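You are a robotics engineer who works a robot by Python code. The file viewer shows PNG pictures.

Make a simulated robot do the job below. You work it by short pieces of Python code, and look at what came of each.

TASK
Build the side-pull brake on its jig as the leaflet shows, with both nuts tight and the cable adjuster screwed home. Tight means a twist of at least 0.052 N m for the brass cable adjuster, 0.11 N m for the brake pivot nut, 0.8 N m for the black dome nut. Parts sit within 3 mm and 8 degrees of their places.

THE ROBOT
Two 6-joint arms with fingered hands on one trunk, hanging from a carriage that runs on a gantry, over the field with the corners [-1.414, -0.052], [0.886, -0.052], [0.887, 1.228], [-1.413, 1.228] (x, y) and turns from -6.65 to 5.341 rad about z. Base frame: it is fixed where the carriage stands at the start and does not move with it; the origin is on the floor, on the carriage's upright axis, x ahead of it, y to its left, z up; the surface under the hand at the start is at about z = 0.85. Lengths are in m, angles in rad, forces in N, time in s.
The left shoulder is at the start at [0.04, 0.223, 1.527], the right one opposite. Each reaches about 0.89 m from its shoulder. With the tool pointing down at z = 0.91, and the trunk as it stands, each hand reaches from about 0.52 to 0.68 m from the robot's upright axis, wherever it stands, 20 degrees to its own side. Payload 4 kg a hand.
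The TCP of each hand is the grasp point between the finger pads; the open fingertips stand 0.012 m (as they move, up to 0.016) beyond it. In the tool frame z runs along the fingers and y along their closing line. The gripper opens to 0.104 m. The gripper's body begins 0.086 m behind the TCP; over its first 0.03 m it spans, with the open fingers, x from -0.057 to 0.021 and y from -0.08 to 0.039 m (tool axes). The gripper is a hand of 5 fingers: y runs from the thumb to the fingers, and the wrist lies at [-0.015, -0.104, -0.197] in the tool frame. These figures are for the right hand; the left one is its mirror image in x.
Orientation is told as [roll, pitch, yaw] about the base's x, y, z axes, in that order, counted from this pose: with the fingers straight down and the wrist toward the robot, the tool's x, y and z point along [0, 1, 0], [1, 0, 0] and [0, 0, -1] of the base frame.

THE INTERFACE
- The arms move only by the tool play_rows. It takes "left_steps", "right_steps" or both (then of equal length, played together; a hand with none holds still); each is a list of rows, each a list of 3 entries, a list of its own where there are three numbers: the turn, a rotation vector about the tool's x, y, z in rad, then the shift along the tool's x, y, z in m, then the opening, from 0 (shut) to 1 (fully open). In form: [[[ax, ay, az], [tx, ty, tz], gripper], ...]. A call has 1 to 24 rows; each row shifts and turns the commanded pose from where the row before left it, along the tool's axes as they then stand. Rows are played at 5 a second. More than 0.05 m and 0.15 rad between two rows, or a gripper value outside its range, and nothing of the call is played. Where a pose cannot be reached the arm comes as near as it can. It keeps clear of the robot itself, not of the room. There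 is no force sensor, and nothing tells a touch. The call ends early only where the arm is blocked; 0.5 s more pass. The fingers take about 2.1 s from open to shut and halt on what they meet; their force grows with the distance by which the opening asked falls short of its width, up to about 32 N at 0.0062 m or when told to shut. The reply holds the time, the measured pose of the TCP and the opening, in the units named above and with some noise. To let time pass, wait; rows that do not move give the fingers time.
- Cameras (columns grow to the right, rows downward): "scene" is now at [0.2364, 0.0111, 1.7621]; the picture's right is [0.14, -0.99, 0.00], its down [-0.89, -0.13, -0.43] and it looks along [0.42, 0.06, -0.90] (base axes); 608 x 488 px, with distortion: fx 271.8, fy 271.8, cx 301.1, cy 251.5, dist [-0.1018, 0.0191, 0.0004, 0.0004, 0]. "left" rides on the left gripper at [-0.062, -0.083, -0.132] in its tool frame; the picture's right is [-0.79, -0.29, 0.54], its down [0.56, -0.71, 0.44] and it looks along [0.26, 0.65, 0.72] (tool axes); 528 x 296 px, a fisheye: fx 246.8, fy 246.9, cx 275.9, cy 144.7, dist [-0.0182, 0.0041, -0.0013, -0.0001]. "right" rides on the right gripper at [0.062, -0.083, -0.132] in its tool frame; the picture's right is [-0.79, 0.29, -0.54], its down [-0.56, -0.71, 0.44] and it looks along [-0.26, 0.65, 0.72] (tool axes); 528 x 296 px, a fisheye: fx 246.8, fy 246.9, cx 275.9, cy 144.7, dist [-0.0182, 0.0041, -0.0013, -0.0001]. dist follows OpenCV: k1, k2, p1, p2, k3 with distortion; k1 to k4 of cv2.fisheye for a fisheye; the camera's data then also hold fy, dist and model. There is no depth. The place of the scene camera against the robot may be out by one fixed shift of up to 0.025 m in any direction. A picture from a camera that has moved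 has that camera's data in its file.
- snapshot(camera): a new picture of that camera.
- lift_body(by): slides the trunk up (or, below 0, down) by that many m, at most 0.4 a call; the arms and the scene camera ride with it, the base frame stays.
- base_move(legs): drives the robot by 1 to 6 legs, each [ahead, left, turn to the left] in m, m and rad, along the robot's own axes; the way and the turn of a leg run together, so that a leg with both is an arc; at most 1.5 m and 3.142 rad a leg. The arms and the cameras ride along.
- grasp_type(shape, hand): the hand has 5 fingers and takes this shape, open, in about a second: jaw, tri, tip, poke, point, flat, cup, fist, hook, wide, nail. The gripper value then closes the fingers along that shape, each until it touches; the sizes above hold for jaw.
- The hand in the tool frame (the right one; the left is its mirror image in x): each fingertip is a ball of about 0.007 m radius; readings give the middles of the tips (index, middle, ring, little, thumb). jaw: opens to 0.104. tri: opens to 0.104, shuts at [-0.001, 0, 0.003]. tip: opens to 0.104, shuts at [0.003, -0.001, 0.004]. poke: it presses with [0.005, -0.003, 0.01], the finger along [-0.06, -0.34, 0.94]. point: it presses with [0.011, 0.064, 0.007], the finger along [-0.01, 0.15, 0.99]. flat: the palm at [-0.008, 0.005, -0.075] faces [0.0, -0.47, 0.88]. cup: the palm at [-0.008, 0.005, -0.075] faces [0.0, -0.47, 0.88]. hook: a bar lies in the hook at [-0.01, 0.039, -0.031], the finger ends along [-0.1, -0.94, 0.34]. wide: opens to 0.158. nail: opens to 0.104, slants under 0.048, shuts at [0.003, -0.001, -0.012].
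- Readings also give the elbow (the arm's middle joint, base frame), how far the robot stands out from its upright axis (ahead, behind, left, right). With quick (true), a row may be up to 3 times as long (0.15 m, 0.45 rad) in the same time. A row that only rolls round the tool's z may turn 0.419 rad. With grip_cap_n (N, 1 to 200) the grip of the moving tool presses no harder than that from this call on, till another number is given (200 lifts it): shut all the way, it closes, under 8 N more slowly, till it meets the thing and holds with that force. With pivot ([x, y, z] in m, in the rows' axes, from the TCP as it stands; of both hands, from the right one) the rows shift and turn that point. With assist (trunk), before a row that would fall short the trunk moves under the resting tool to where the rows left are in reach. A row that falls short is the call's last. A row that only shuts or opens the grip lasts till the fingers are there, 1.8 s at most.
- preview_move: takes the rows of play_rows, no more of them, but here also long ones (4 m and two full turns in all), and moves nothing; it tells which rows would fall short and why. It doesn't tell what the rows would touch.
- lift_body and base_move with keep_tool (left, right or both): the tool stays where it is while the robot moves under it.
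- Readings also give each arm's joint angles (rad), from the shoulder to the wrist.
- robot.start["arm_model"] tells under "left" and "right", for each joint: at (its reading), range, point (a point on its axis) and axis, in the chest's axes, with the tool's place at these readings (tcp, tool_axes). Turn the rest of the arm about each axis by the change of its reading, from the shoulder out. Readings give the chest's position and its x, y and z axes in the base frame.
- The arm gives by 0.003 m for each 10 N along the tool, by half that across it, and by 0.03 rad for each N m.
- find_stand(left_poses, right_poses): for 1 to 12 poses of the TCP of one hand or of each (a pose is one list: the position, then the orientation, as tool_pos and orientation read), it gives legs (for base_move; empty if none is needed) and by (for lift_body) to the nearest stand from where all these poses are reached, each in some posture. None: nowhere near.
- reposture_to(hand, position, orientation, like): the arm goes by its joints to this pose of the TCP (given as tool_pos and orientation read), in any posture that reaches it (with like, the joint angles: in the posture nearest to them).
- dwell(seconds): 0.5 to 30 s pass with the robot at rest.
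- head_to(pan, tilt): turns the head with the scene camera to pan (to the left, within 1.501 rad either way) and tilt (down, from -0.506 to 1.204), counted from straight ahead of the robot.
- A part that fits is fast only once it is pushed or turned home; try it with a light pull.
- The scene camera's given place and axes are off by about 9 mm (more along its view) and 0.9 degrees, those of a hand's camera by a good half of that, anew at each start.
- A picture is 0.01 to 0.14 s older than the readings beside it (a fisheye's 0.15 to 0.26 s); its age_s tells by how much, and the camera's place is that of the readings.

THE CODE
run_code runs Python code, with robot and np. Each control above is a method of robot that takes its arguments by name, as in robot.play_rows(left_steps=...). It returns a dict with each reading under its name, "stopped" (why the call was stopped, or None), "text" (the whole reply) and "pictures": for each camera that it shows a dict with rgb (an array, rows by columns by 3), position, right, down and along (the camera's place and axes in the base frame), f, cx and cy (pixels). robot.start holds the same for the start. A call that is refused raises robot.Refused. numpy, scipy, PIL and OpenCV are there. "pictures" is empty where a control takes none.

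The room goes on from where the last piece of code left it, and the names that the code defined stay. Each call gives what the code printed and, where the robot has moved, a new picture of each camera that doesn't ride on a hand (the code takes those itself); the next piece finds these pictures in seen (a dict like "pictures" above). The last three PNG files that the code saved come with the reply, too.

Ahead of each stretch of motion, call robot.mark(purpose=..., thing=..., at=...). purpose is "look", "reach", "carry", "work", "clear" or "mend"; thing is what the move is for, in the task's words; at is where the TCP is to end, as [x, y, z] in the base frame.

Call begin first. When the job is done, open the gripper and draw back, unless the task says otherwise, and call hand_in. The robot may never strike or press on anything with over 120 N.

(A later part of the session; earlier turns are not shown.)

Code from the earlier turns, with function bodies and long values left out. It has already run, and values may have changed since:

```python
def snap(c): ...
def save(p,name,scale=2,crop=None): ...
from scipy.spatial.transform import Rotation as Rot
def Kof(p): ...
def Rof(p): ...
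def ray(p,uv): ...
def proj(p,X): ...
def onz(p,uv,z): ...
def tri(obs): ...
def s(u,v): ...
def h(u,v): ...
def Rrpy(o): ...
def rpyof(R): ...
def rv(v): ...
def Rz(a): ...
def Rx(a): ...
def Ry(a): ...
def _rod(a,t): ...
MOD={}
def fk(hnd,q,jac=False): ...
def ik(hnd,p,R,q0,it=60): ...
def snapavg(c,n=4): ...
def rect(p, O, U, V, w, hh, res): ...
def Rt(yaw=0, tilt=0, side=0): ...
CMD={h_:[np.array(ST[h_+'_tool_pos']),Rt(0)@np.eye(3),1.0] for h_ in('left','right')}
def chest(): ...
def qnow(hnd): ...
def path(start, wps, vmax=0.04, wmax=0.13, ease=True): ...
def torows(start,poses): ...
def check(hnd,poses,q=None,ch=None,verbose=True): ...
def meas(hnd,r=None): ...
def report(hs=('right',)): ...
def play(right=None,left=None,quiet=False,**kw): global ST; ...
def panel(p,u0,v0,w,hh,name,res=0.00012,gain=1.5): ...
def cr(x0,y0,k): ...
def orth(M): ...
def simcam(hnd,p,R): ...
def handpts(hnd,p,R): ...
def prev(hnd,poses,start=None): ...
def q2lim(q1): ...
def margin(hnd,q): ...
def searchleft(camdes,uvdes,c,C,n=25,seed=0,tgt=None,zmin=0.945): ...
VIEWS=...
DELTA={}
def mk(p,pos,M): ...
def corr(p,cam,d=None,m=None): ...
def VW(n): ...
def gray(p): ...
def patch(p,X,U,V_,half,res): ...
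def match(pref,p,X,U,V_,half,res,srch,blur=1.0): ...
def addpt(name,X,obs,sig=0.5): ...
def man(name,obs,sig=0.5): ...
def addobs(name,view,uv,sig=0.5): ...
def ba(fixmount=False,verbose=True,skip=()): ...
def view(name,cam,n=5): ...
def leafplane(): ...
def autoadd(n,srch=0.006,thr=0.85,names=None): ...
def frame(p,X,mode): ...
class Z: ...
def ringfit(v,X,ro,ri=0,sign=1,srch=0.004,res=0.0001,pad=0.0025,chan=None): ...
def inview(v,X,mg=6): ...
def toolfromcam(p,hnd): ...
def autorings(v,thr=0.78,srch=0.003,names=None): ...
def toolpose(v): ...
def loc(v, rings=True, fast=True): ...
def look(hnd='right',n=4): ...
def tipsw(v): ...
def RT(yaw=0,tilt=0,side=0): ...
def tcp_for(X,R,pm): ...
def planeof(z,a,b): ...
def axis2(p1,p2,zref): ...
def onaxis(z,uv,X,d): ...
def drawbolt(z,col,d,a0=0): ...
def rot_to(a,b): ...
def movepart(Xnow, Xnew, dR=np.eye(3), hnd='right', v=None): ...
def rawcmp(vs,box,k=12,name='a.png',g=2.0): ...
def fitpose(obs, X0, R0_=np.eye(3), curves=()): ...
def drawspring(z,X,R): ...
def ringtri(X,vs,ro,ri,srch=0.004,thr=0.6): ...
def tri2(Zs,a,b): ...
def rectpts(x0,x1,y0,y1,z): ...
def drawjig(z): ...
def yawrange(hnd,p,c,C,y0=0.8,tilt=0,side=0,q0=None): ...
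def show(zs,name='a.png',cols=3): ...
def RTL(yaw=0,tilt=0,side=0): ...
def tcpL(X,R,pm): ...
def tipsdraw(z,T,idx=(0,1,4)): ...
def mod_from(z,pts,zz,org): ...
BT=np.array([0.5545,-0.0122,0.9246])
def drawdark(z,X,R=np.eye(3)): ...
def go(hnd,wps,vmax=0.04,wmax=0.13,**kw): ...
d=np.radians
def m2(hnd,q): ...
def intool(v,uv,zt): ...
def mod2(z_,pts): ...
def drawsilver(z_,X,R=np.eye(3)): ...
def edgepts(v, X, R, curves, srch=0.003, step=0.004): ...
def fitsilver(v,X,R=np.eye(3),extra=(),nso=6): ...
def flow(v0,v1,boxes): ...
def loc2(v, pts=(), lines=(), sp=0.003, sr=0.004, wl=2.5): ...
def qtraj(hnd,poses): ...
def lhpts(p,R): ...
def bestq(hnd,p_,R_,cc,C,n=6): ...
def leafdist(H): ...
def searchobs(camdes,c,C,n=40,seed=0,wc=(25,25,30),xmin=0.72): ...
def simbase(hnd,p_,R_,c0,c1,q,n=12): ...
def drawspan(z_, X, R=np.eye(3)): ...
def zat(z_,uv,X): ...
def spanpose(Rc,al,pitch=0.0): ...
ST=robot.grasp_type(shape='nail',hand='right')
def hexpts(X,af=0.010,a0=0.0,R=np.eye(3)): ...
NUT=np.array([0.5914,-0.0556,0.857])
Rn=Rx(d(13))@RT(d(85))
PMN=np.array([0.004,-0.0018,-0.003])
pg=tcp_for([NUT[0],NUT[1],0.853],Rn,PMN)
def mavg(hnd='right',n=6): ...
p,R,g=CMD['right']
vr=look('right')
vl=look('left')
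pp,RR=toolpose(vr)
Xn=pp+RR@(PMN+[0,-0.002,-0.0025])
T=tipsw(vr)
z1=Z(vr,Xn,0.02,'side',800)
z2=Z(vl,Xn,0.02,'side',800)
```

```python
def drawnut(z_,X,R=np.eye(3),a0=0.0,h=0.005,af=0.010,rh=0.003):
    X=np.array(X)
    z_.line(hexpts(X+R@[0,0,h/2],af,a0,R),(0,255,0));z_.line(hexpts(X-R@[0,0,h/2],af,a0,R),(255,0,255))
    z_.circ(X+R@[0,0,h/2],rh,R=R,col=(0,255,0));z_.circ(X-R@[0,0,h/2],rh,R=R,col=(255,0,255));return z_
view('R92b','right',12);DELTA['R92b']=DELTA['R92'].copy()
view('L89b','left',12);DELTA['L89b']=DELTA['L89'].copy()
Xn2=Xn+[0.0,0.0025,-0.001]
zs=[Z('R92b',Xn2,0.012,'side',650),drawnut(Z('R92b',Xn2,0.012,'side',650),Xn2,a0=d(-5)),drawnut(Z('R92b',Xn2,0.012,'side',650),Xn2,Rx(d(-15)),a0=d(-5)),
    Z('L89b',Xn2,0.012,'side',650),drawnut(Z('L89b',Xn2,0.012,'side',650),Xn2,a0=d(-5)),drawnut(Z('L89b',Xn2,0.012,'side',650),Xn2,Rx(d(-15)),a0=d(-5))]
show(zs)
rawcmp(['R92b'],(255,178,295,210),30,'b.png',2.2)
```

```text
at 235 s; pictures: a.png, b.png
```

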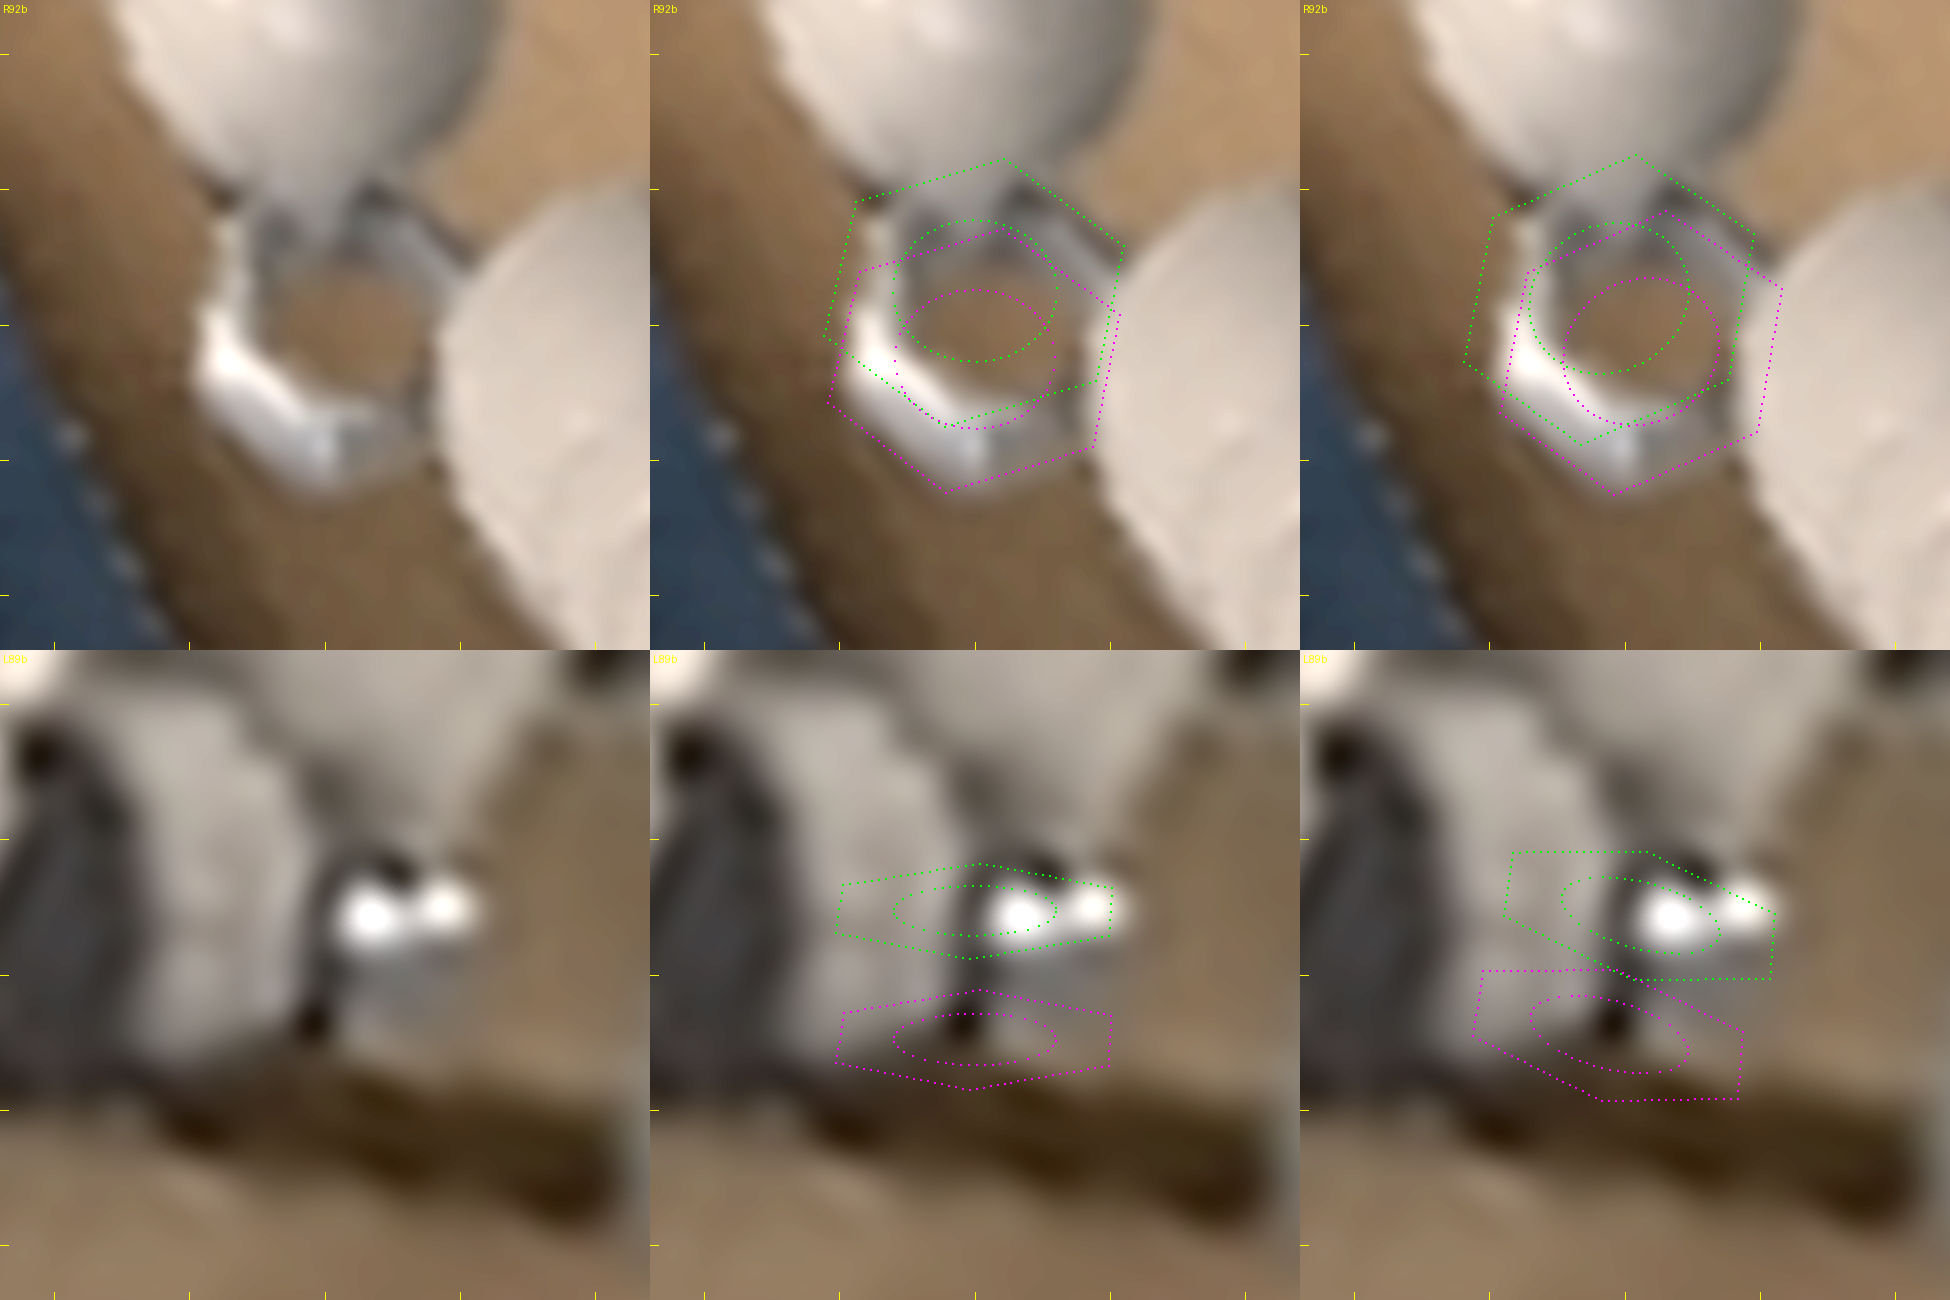

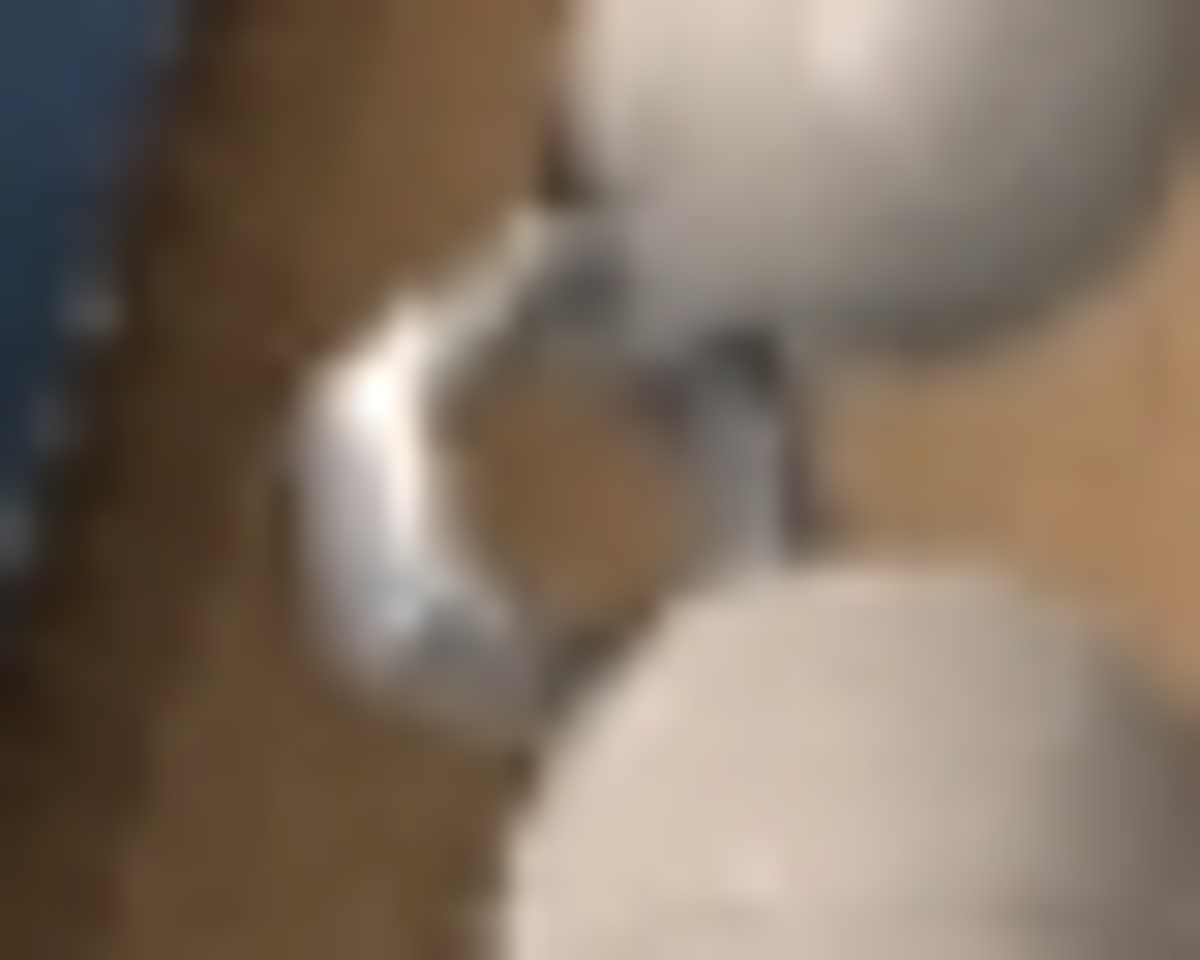

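```python
pp,RR=toolpose('R92');Xn2=Xn+[0.0,0.002,-0.001]
NutT=RR.T@(Xn2-pp);print(NutT)
Rn=CMD['right'][1].copy()
def conerange(hnd,X,pm,R0,step=0.05,mmin=0.03):
    c,C=chest();q0,e=ik(hnd,C.T@(np.array(X)-R0@pm-c),C.T@R0,qnow(hnd),100);out=[]
    for sg in(-1,1):
        q=q0.copy();a=0;L=[]
        while abs(a)<5:
            R=Rz(a+sg*step)@R0;q1,e=ik(hnd,C.T@(np.array(X)-R@pm-c),C.T@R,q,20)
            if e>1e-3 or np.abs(q1-q).max()>0.4 or margin(hnd,q1)<mmin:break
            L.append(np.abs(q1-q).max()/step);q=q1;a+=sg*step
        out.append((int(np.degrees(a)),q.round(2),round(max(L),2) if L else None))
    return out
print(conerange('right',BT+[0,0,0.002],NutT,Rn))
print(conerange('right',BT+[0,0,0.002],NutT,RT(d(85))))
print(MOD['right']['rng'])
```

```text
[ 0.0057 -0.004  -0.0041]
[(-128, array([-0.43, -0.15,  1.63, -0.62, -0.64,  1.13]), np.float64(1.7)), (57, array([ 0.22, -0.06,  1.14,  0.19, -1.97, -2.36]), np.float64(0.95))]
[(-105, array([-0.41, -0.16,  1.66, -0.49, -0.67,  0.56]), np.float64(1.61)), (60, array([ 0.14,  0.01,  1.3 ,  0.39, -1.97, -2.49]), np.float64(0.99))]
[[-1.1519  2.9671]
 [-0.4014  2.5656]
 [ 0.0349  2.5133]
 [-2.8623  2.8623]
 [-2.0071  2.0071]
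 [-3.002   3.002 ]]
at 235 s; pictures: none, as the robot has not moved
```

```python
BN=np.array([-0.0003,0.0003,0.0006])
def nutpose(X,phi,R0=None,pm=None):
    R=Rz(phi)@(Rn if R0 is None else R0);return np.array(X)-R@(NutT if pm is None else pm)-BN,R
p,R,g=CMD['right']
p1,R1=nutpose([0.585,-0.058,0.926],d(12));p2,R2=nutpose([0.565,-0.028,0.938],d(42));p3,R3=nutpose(BT+[0,0,0.0065],d(54))
go('right',[(p1,R1,0.0,0.015),(p2,R2,0.0,0.015),(p3,R3,0.0,0.008)])
vr=look('right',8);vl=look('left',8)
pp,RR=toolpose(vr);Xn=pp+RR@NutT;print('nut est',Xn,ST['right_width'])
def drawbolt(z_,X=None):
    X=BT if X is None else X
    z_.circ(X,0.003,col=(0,255,255));z_.line(np.array([X,X-[0,0,0.011]]),(0,255,255));return z_
zs=[Z(vr,BT+[0,0,0.003],0.016,'side',800),Z(vl,BT+[0,0,0.003],0.016,'side',800),drawbolt(drawnut(Z(vr,BT+[0,0,0.003],0.016,'side',800),Xn,a0=d(49),h=0.004)),drawbolt(drawnut(Z(vl,BT+[0,0,0.003],0.016,'side',800),Xn,a0=d(49),h=0.004))]
show(zs,cols=2)
```

```text
NOTE ["right joints allow a turn about the tool's z of: [2.269, -0.175]"]
right t 237.3 cmd [ 0.5609 -0.0126  0.9252] meas-cmd mm [ 1.6 -1.   2. ] rot mrad [-4. -4. -6.] w 0.0029 chest z 1.5494 stopped None
R93 leaf 0 ['scr_br', 'scr_fr'] delta [-0.1 -0.1 -0.1  0.1  0.2 -0.4] tool-cmd [-0.6  2.3  1. ] [-4.8 -1.9 -5.6]
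L90 leaf 53 ['scr_bl'] delta [-0.1 -0.3 -0.3 -0.3  0.2  0.5] tool-cmd [ 1.2 -0.2 -0.2] [8.6 0.4 4.3]
nut est [ 0.5542 -0.0101  0.9315] 0.0029
at 237 s; pictures: scene, a.png
```

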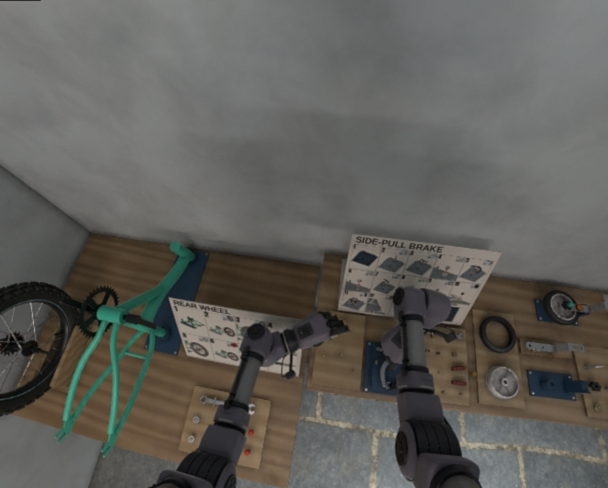

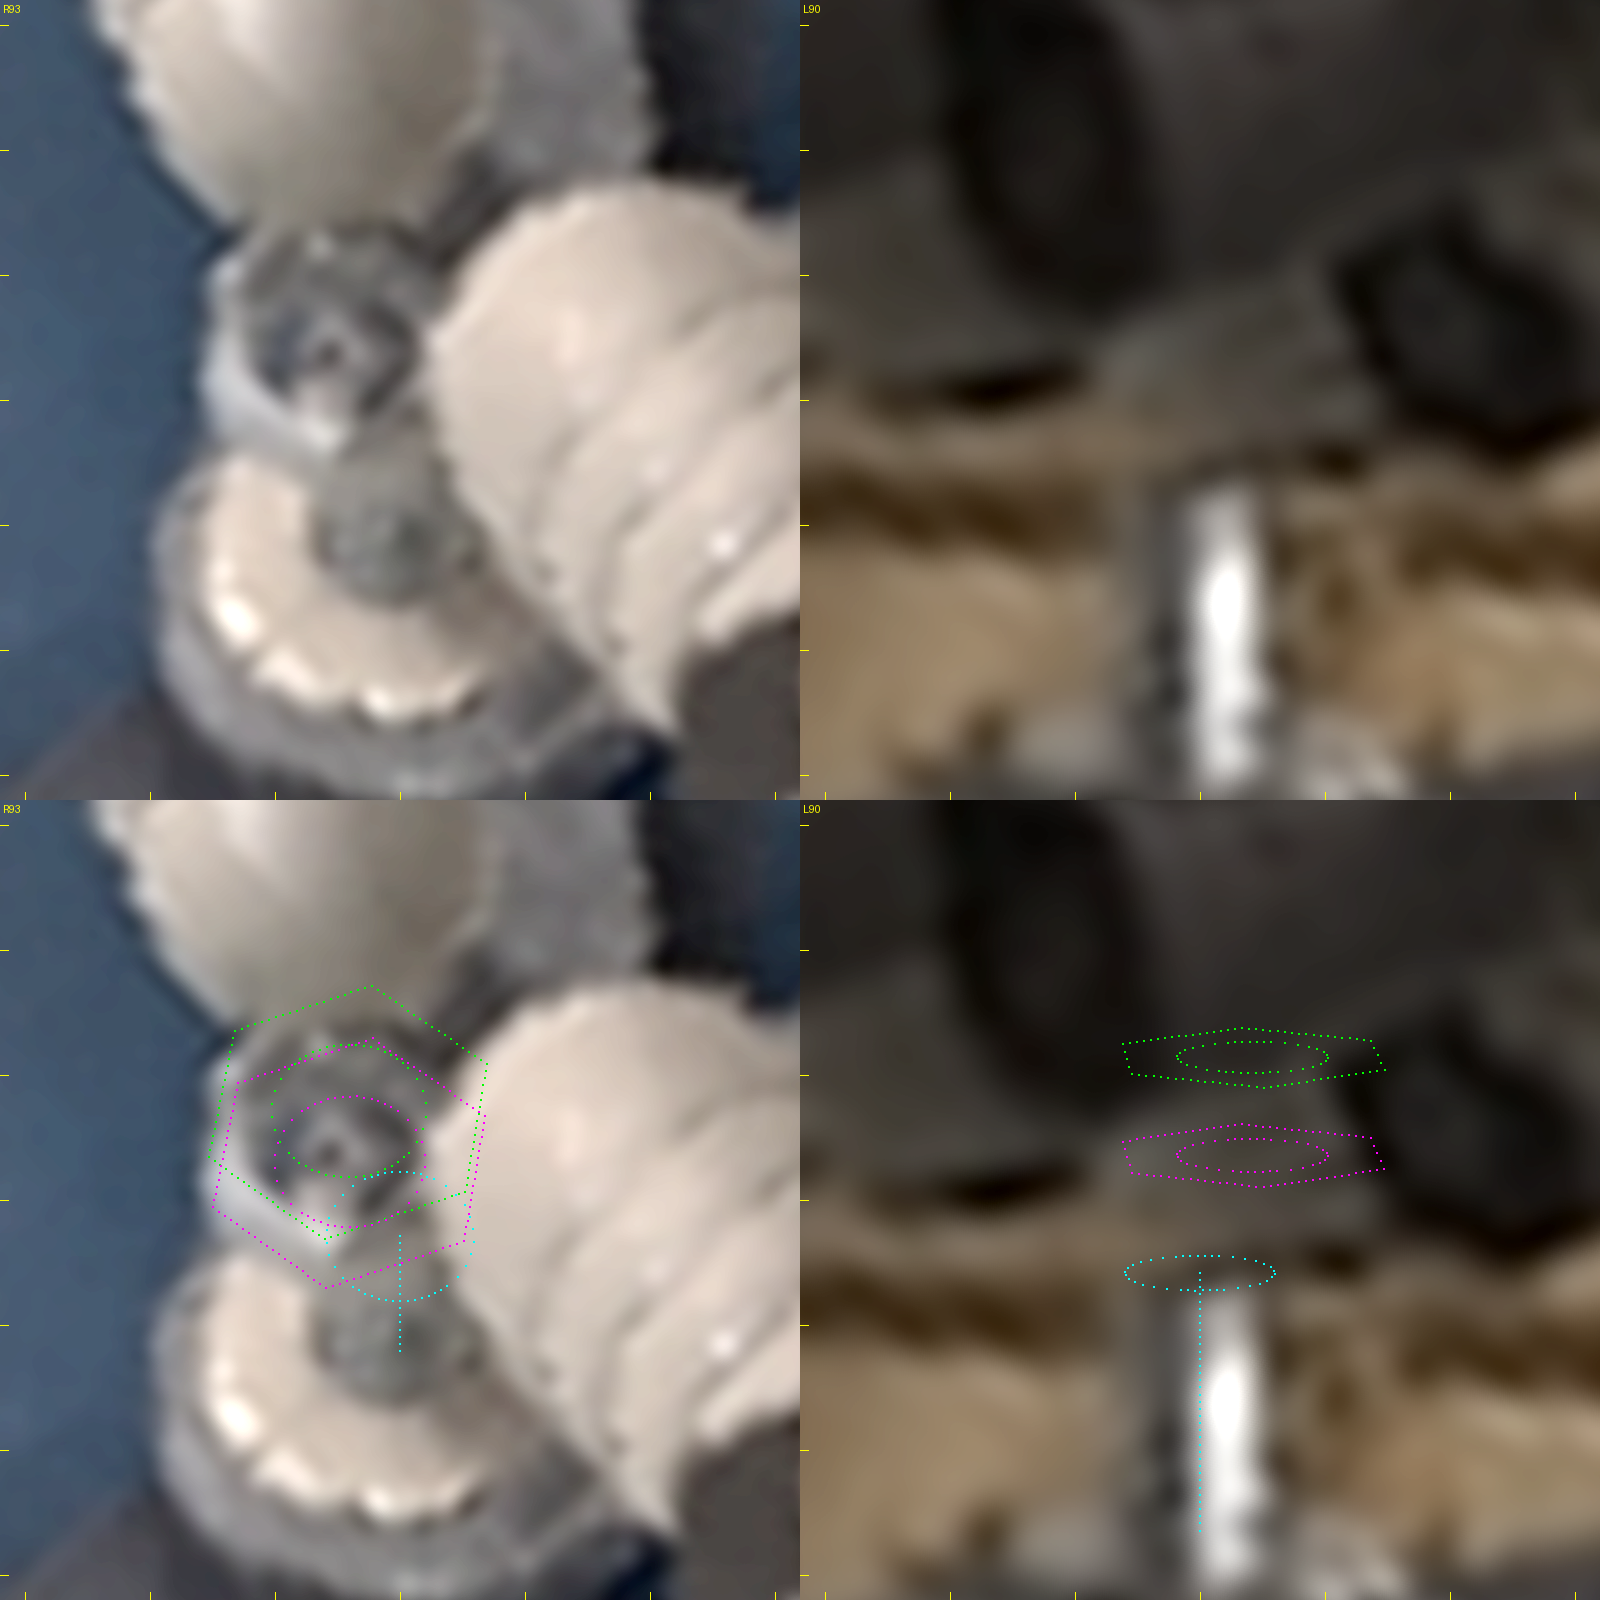

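```python
save(VIEWS[vl][1],'b.png',3)
rawcmp(['R91','R92b',vr],(255,172,295,212),16,'a.png',2.2)
print(ST['right_fingertips'])
s=robot.snapshot(camera='right');print(s.keys());print(s['text'][:600])
```

```text
[[0.0062, 0.005, -0.0117], [-0.0107, -0.0024, -0.0524], [-0.0269, -0.0057, -0.0603], [-0.042, -0.0088, -0.0672], [0.0011, -0.0138, -0.013]]
dict_keys(['stopped', 'text', 'taken', 'pictures'])
taken
at 237 s; pictures: b.png, a.png
```

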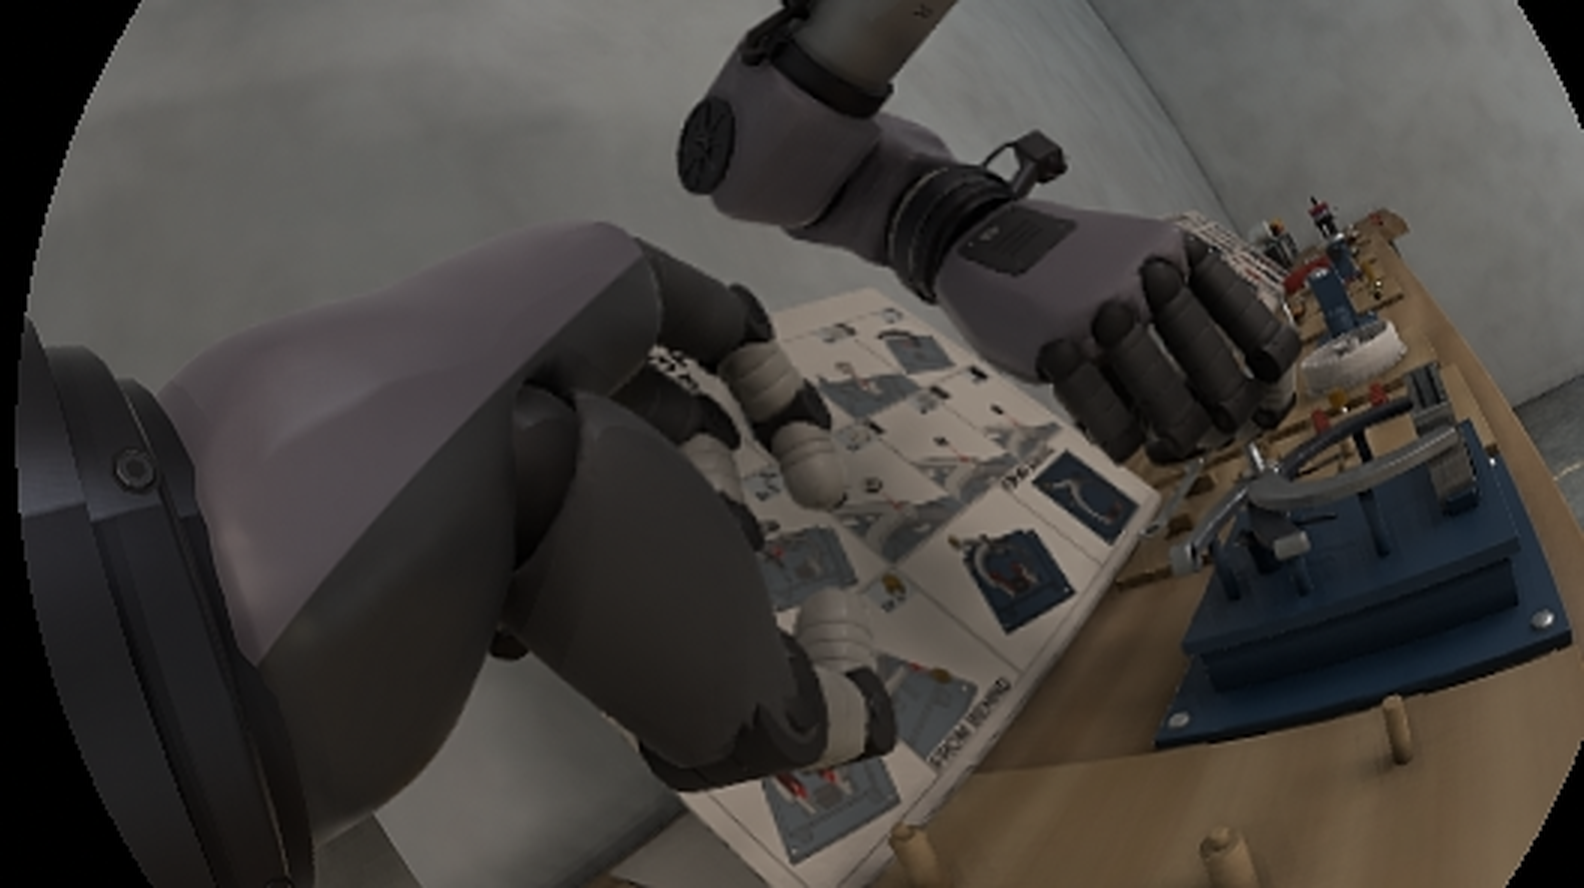

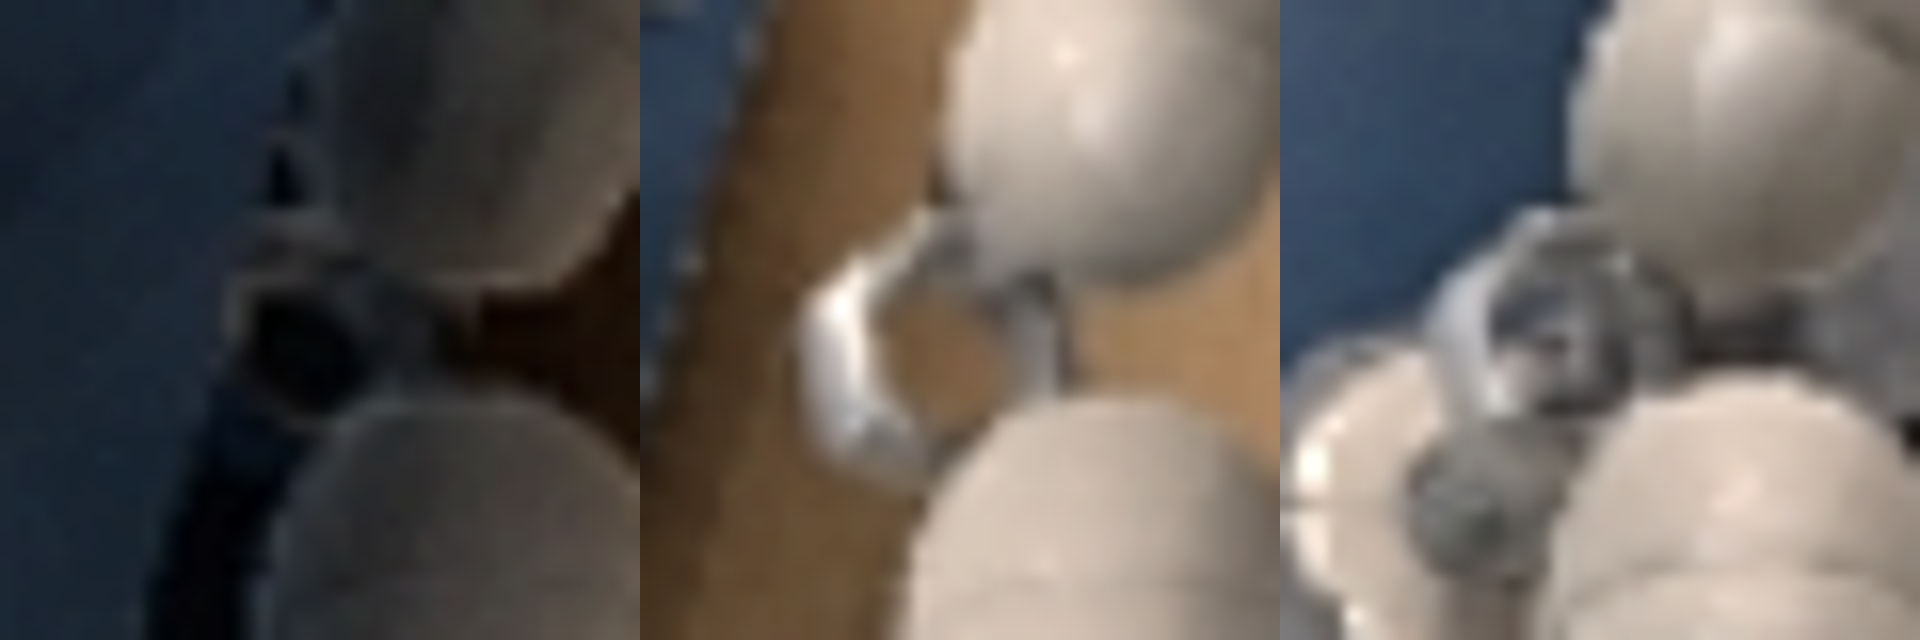

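```python
z1=Z(vr,BT+[0,0,0.003],0.016,'side',800);p=z1.p
print(p['position'])
Xn_=onz(p,z1.uv(330,322),0.9312);Xb=onz(p,z1.uv(392,555),0.9135);print(Xn_,Xb,Xn_-Xb)
dlt=(Xb-Xn_)[:2];print(dlt)
p,R,g=CMD['right']
go('right',[(p+[dlt[0],dlt[1],-0.001],R,0.0,0.004),(p+[dlt[0],dlt[1],-0.0035],R,0.0,0.003)])
vr=look('right',8);vl=look('left',8)
pp,RR=toolpose(vr);Xn=pp+RR@NutT;print('nut est',Xn,ST['right_width'],mavg())
zs=[Z(vr,BT+[0,0,0.003],0.016,'side',800),Z(vl,BT+[0,0,0.003],0.016,'side',800),drawbolt(drawnut(Z(vr,BT+[0,0,0.003],0.016,'side',800),Xn,a0=d(49),h=0.004)),drawbolt(drawnut(Z(vl,BT+[0,0,0.003],0.016,'side',800),Xn,a0=d(49),h=0.004))]
show(zs,cols=2)
```

```text
[ 0.4844 -0.0492  1.07  ]
[ 0.5546 -0.0091  0.9312] [ 0.5545 -0.0118  0.9135] [0.     0.0027 0.0177]
[-0.     -0.0027]
NOTE ["right joints allow a turn about the tool's z of: [2.269, -0.698]"]
right t 238.1 cmd [ 0.5608 -0.0154  0.9217] meas-cmd mm [ 1.  -0.8  1.1] rot mrad [-3. -5.  2.] w 0.0016 chest z 1.5494 stopped None
R94 leaf 0 ['scr_br', 'scr_fr'] delta [ 0.5  1.3  0.9 -0.8  0.5 -0.3] tool-cmd [-0.4  1.   0.3] [-2.6 -0.8  1.4]
L91 leaf 51 ['scr_bl'] delta [-0.7  0.1 -0.4 -0.3 -0.2  0.6] tool-cmd [ 1.3 -0.4 -0.1] [8.  0.7 4.3]
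nut est [ 0.5544 -0.0143  0.9273] 0.0016 (array([0.6396, 0.3511, 0.6392]), array([-3.0545, -2.1768,  0.5178]))
at 239 s; pictures: scene, a.png
```

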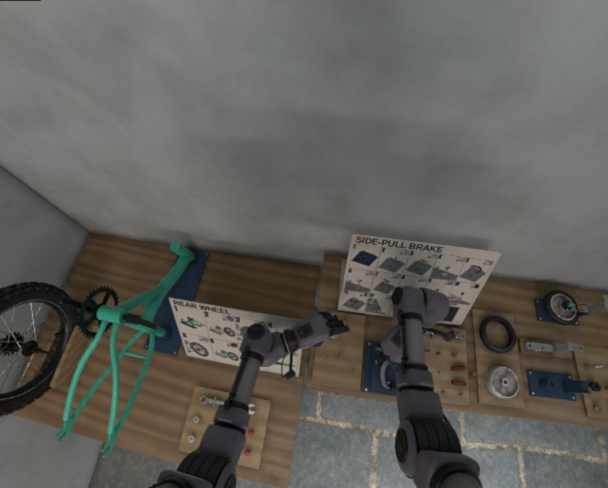

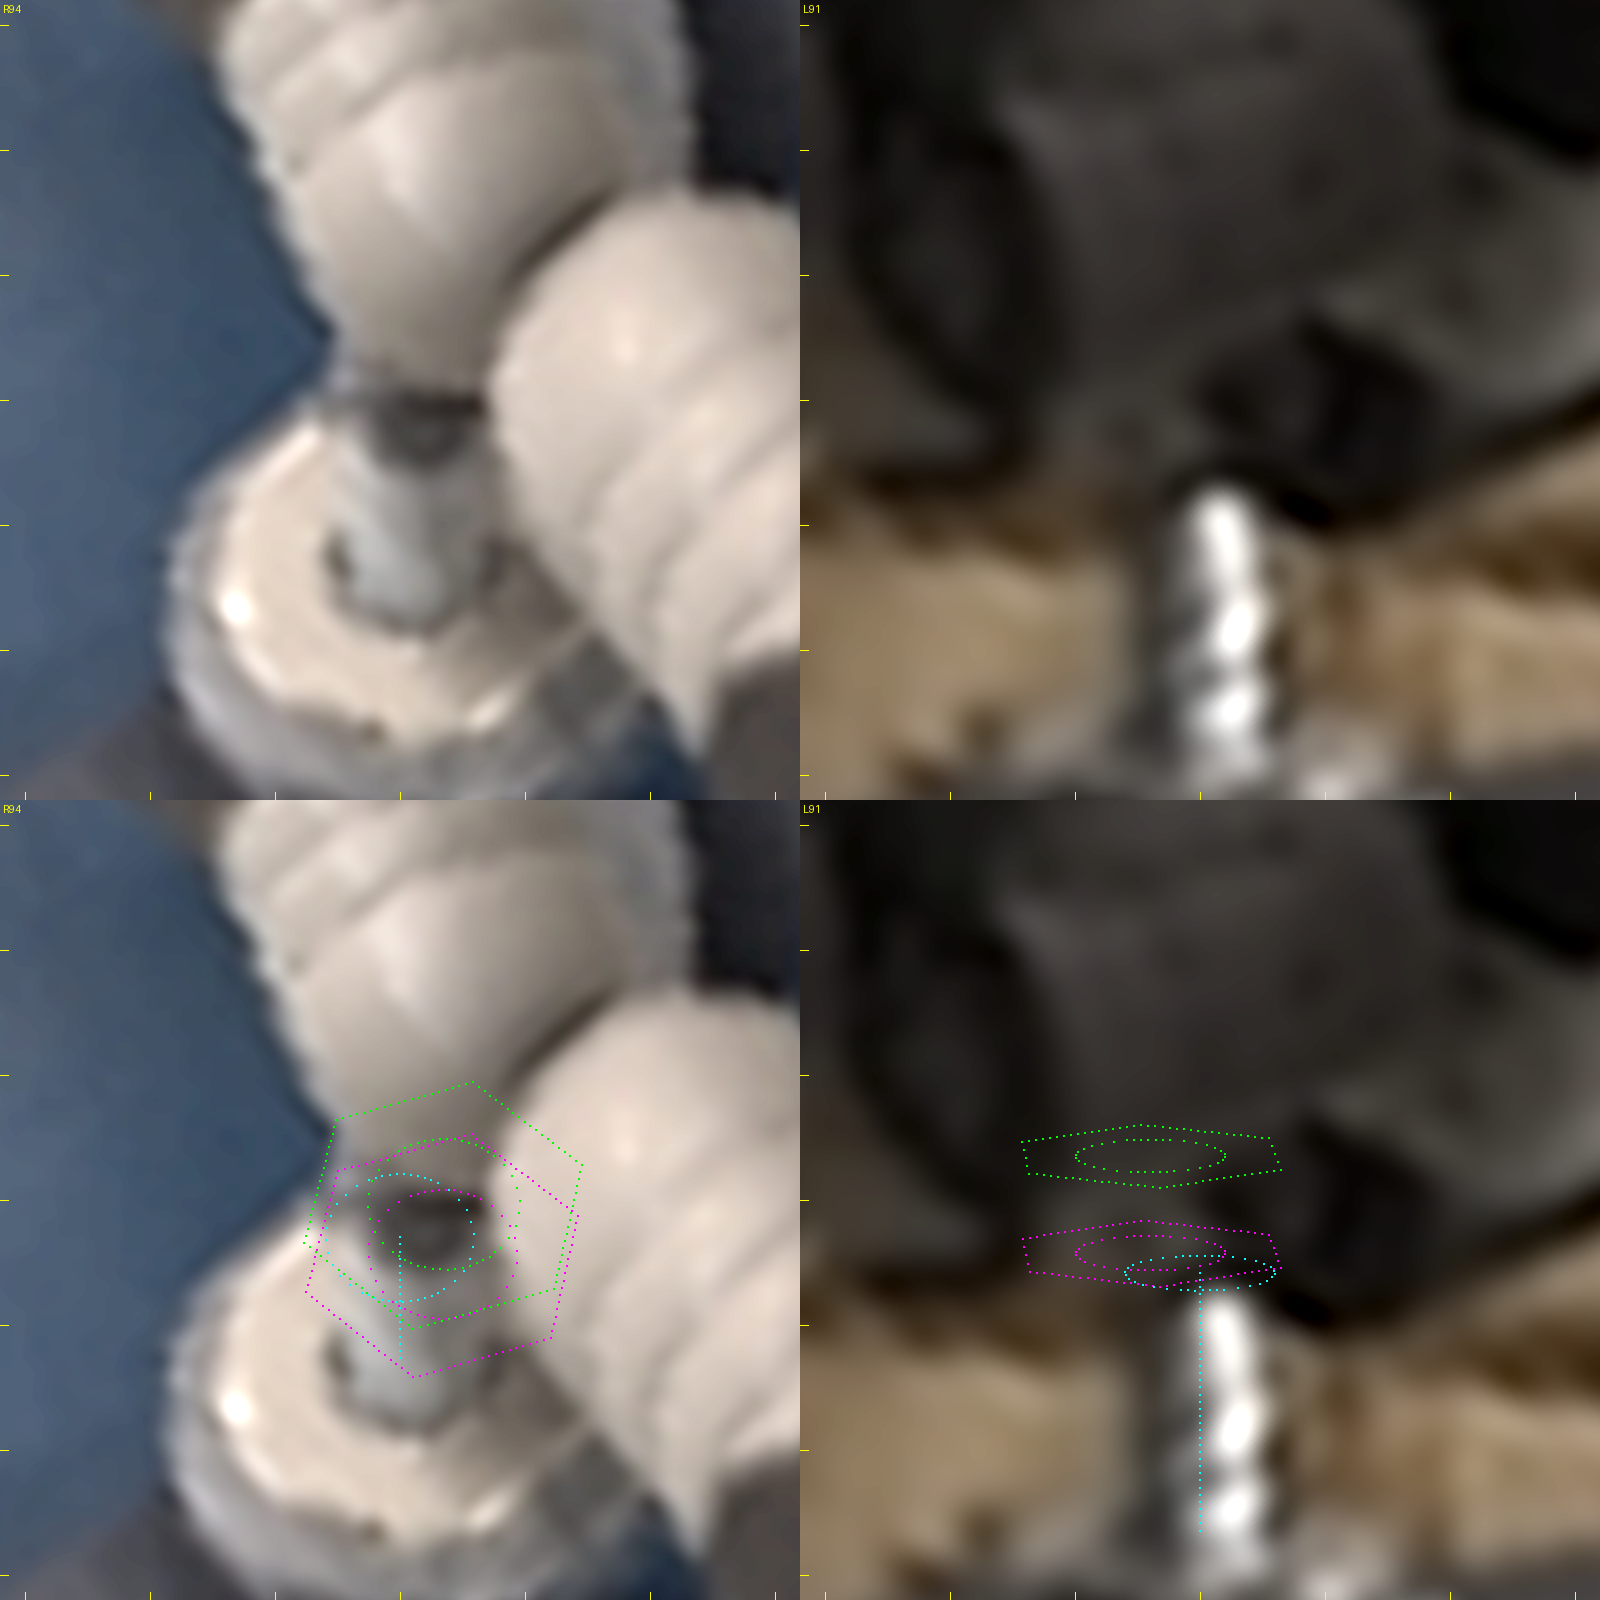

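```python
def bright(v,name,k=3,g=2.0,crop=None):
    a=np.clip(VIEWS[v][1]['rgb'].astype(float)*g,0,255).astype(np.uint8);save(a,name,k,crop)
bright(vr,'a.png',3.5);bright(vl,'b.png',8,2.2,(330,110,528,270));bright('R93','c.png',3.5)
```

```text
at 239 s; pictures: a.png, b.png, c.png
```

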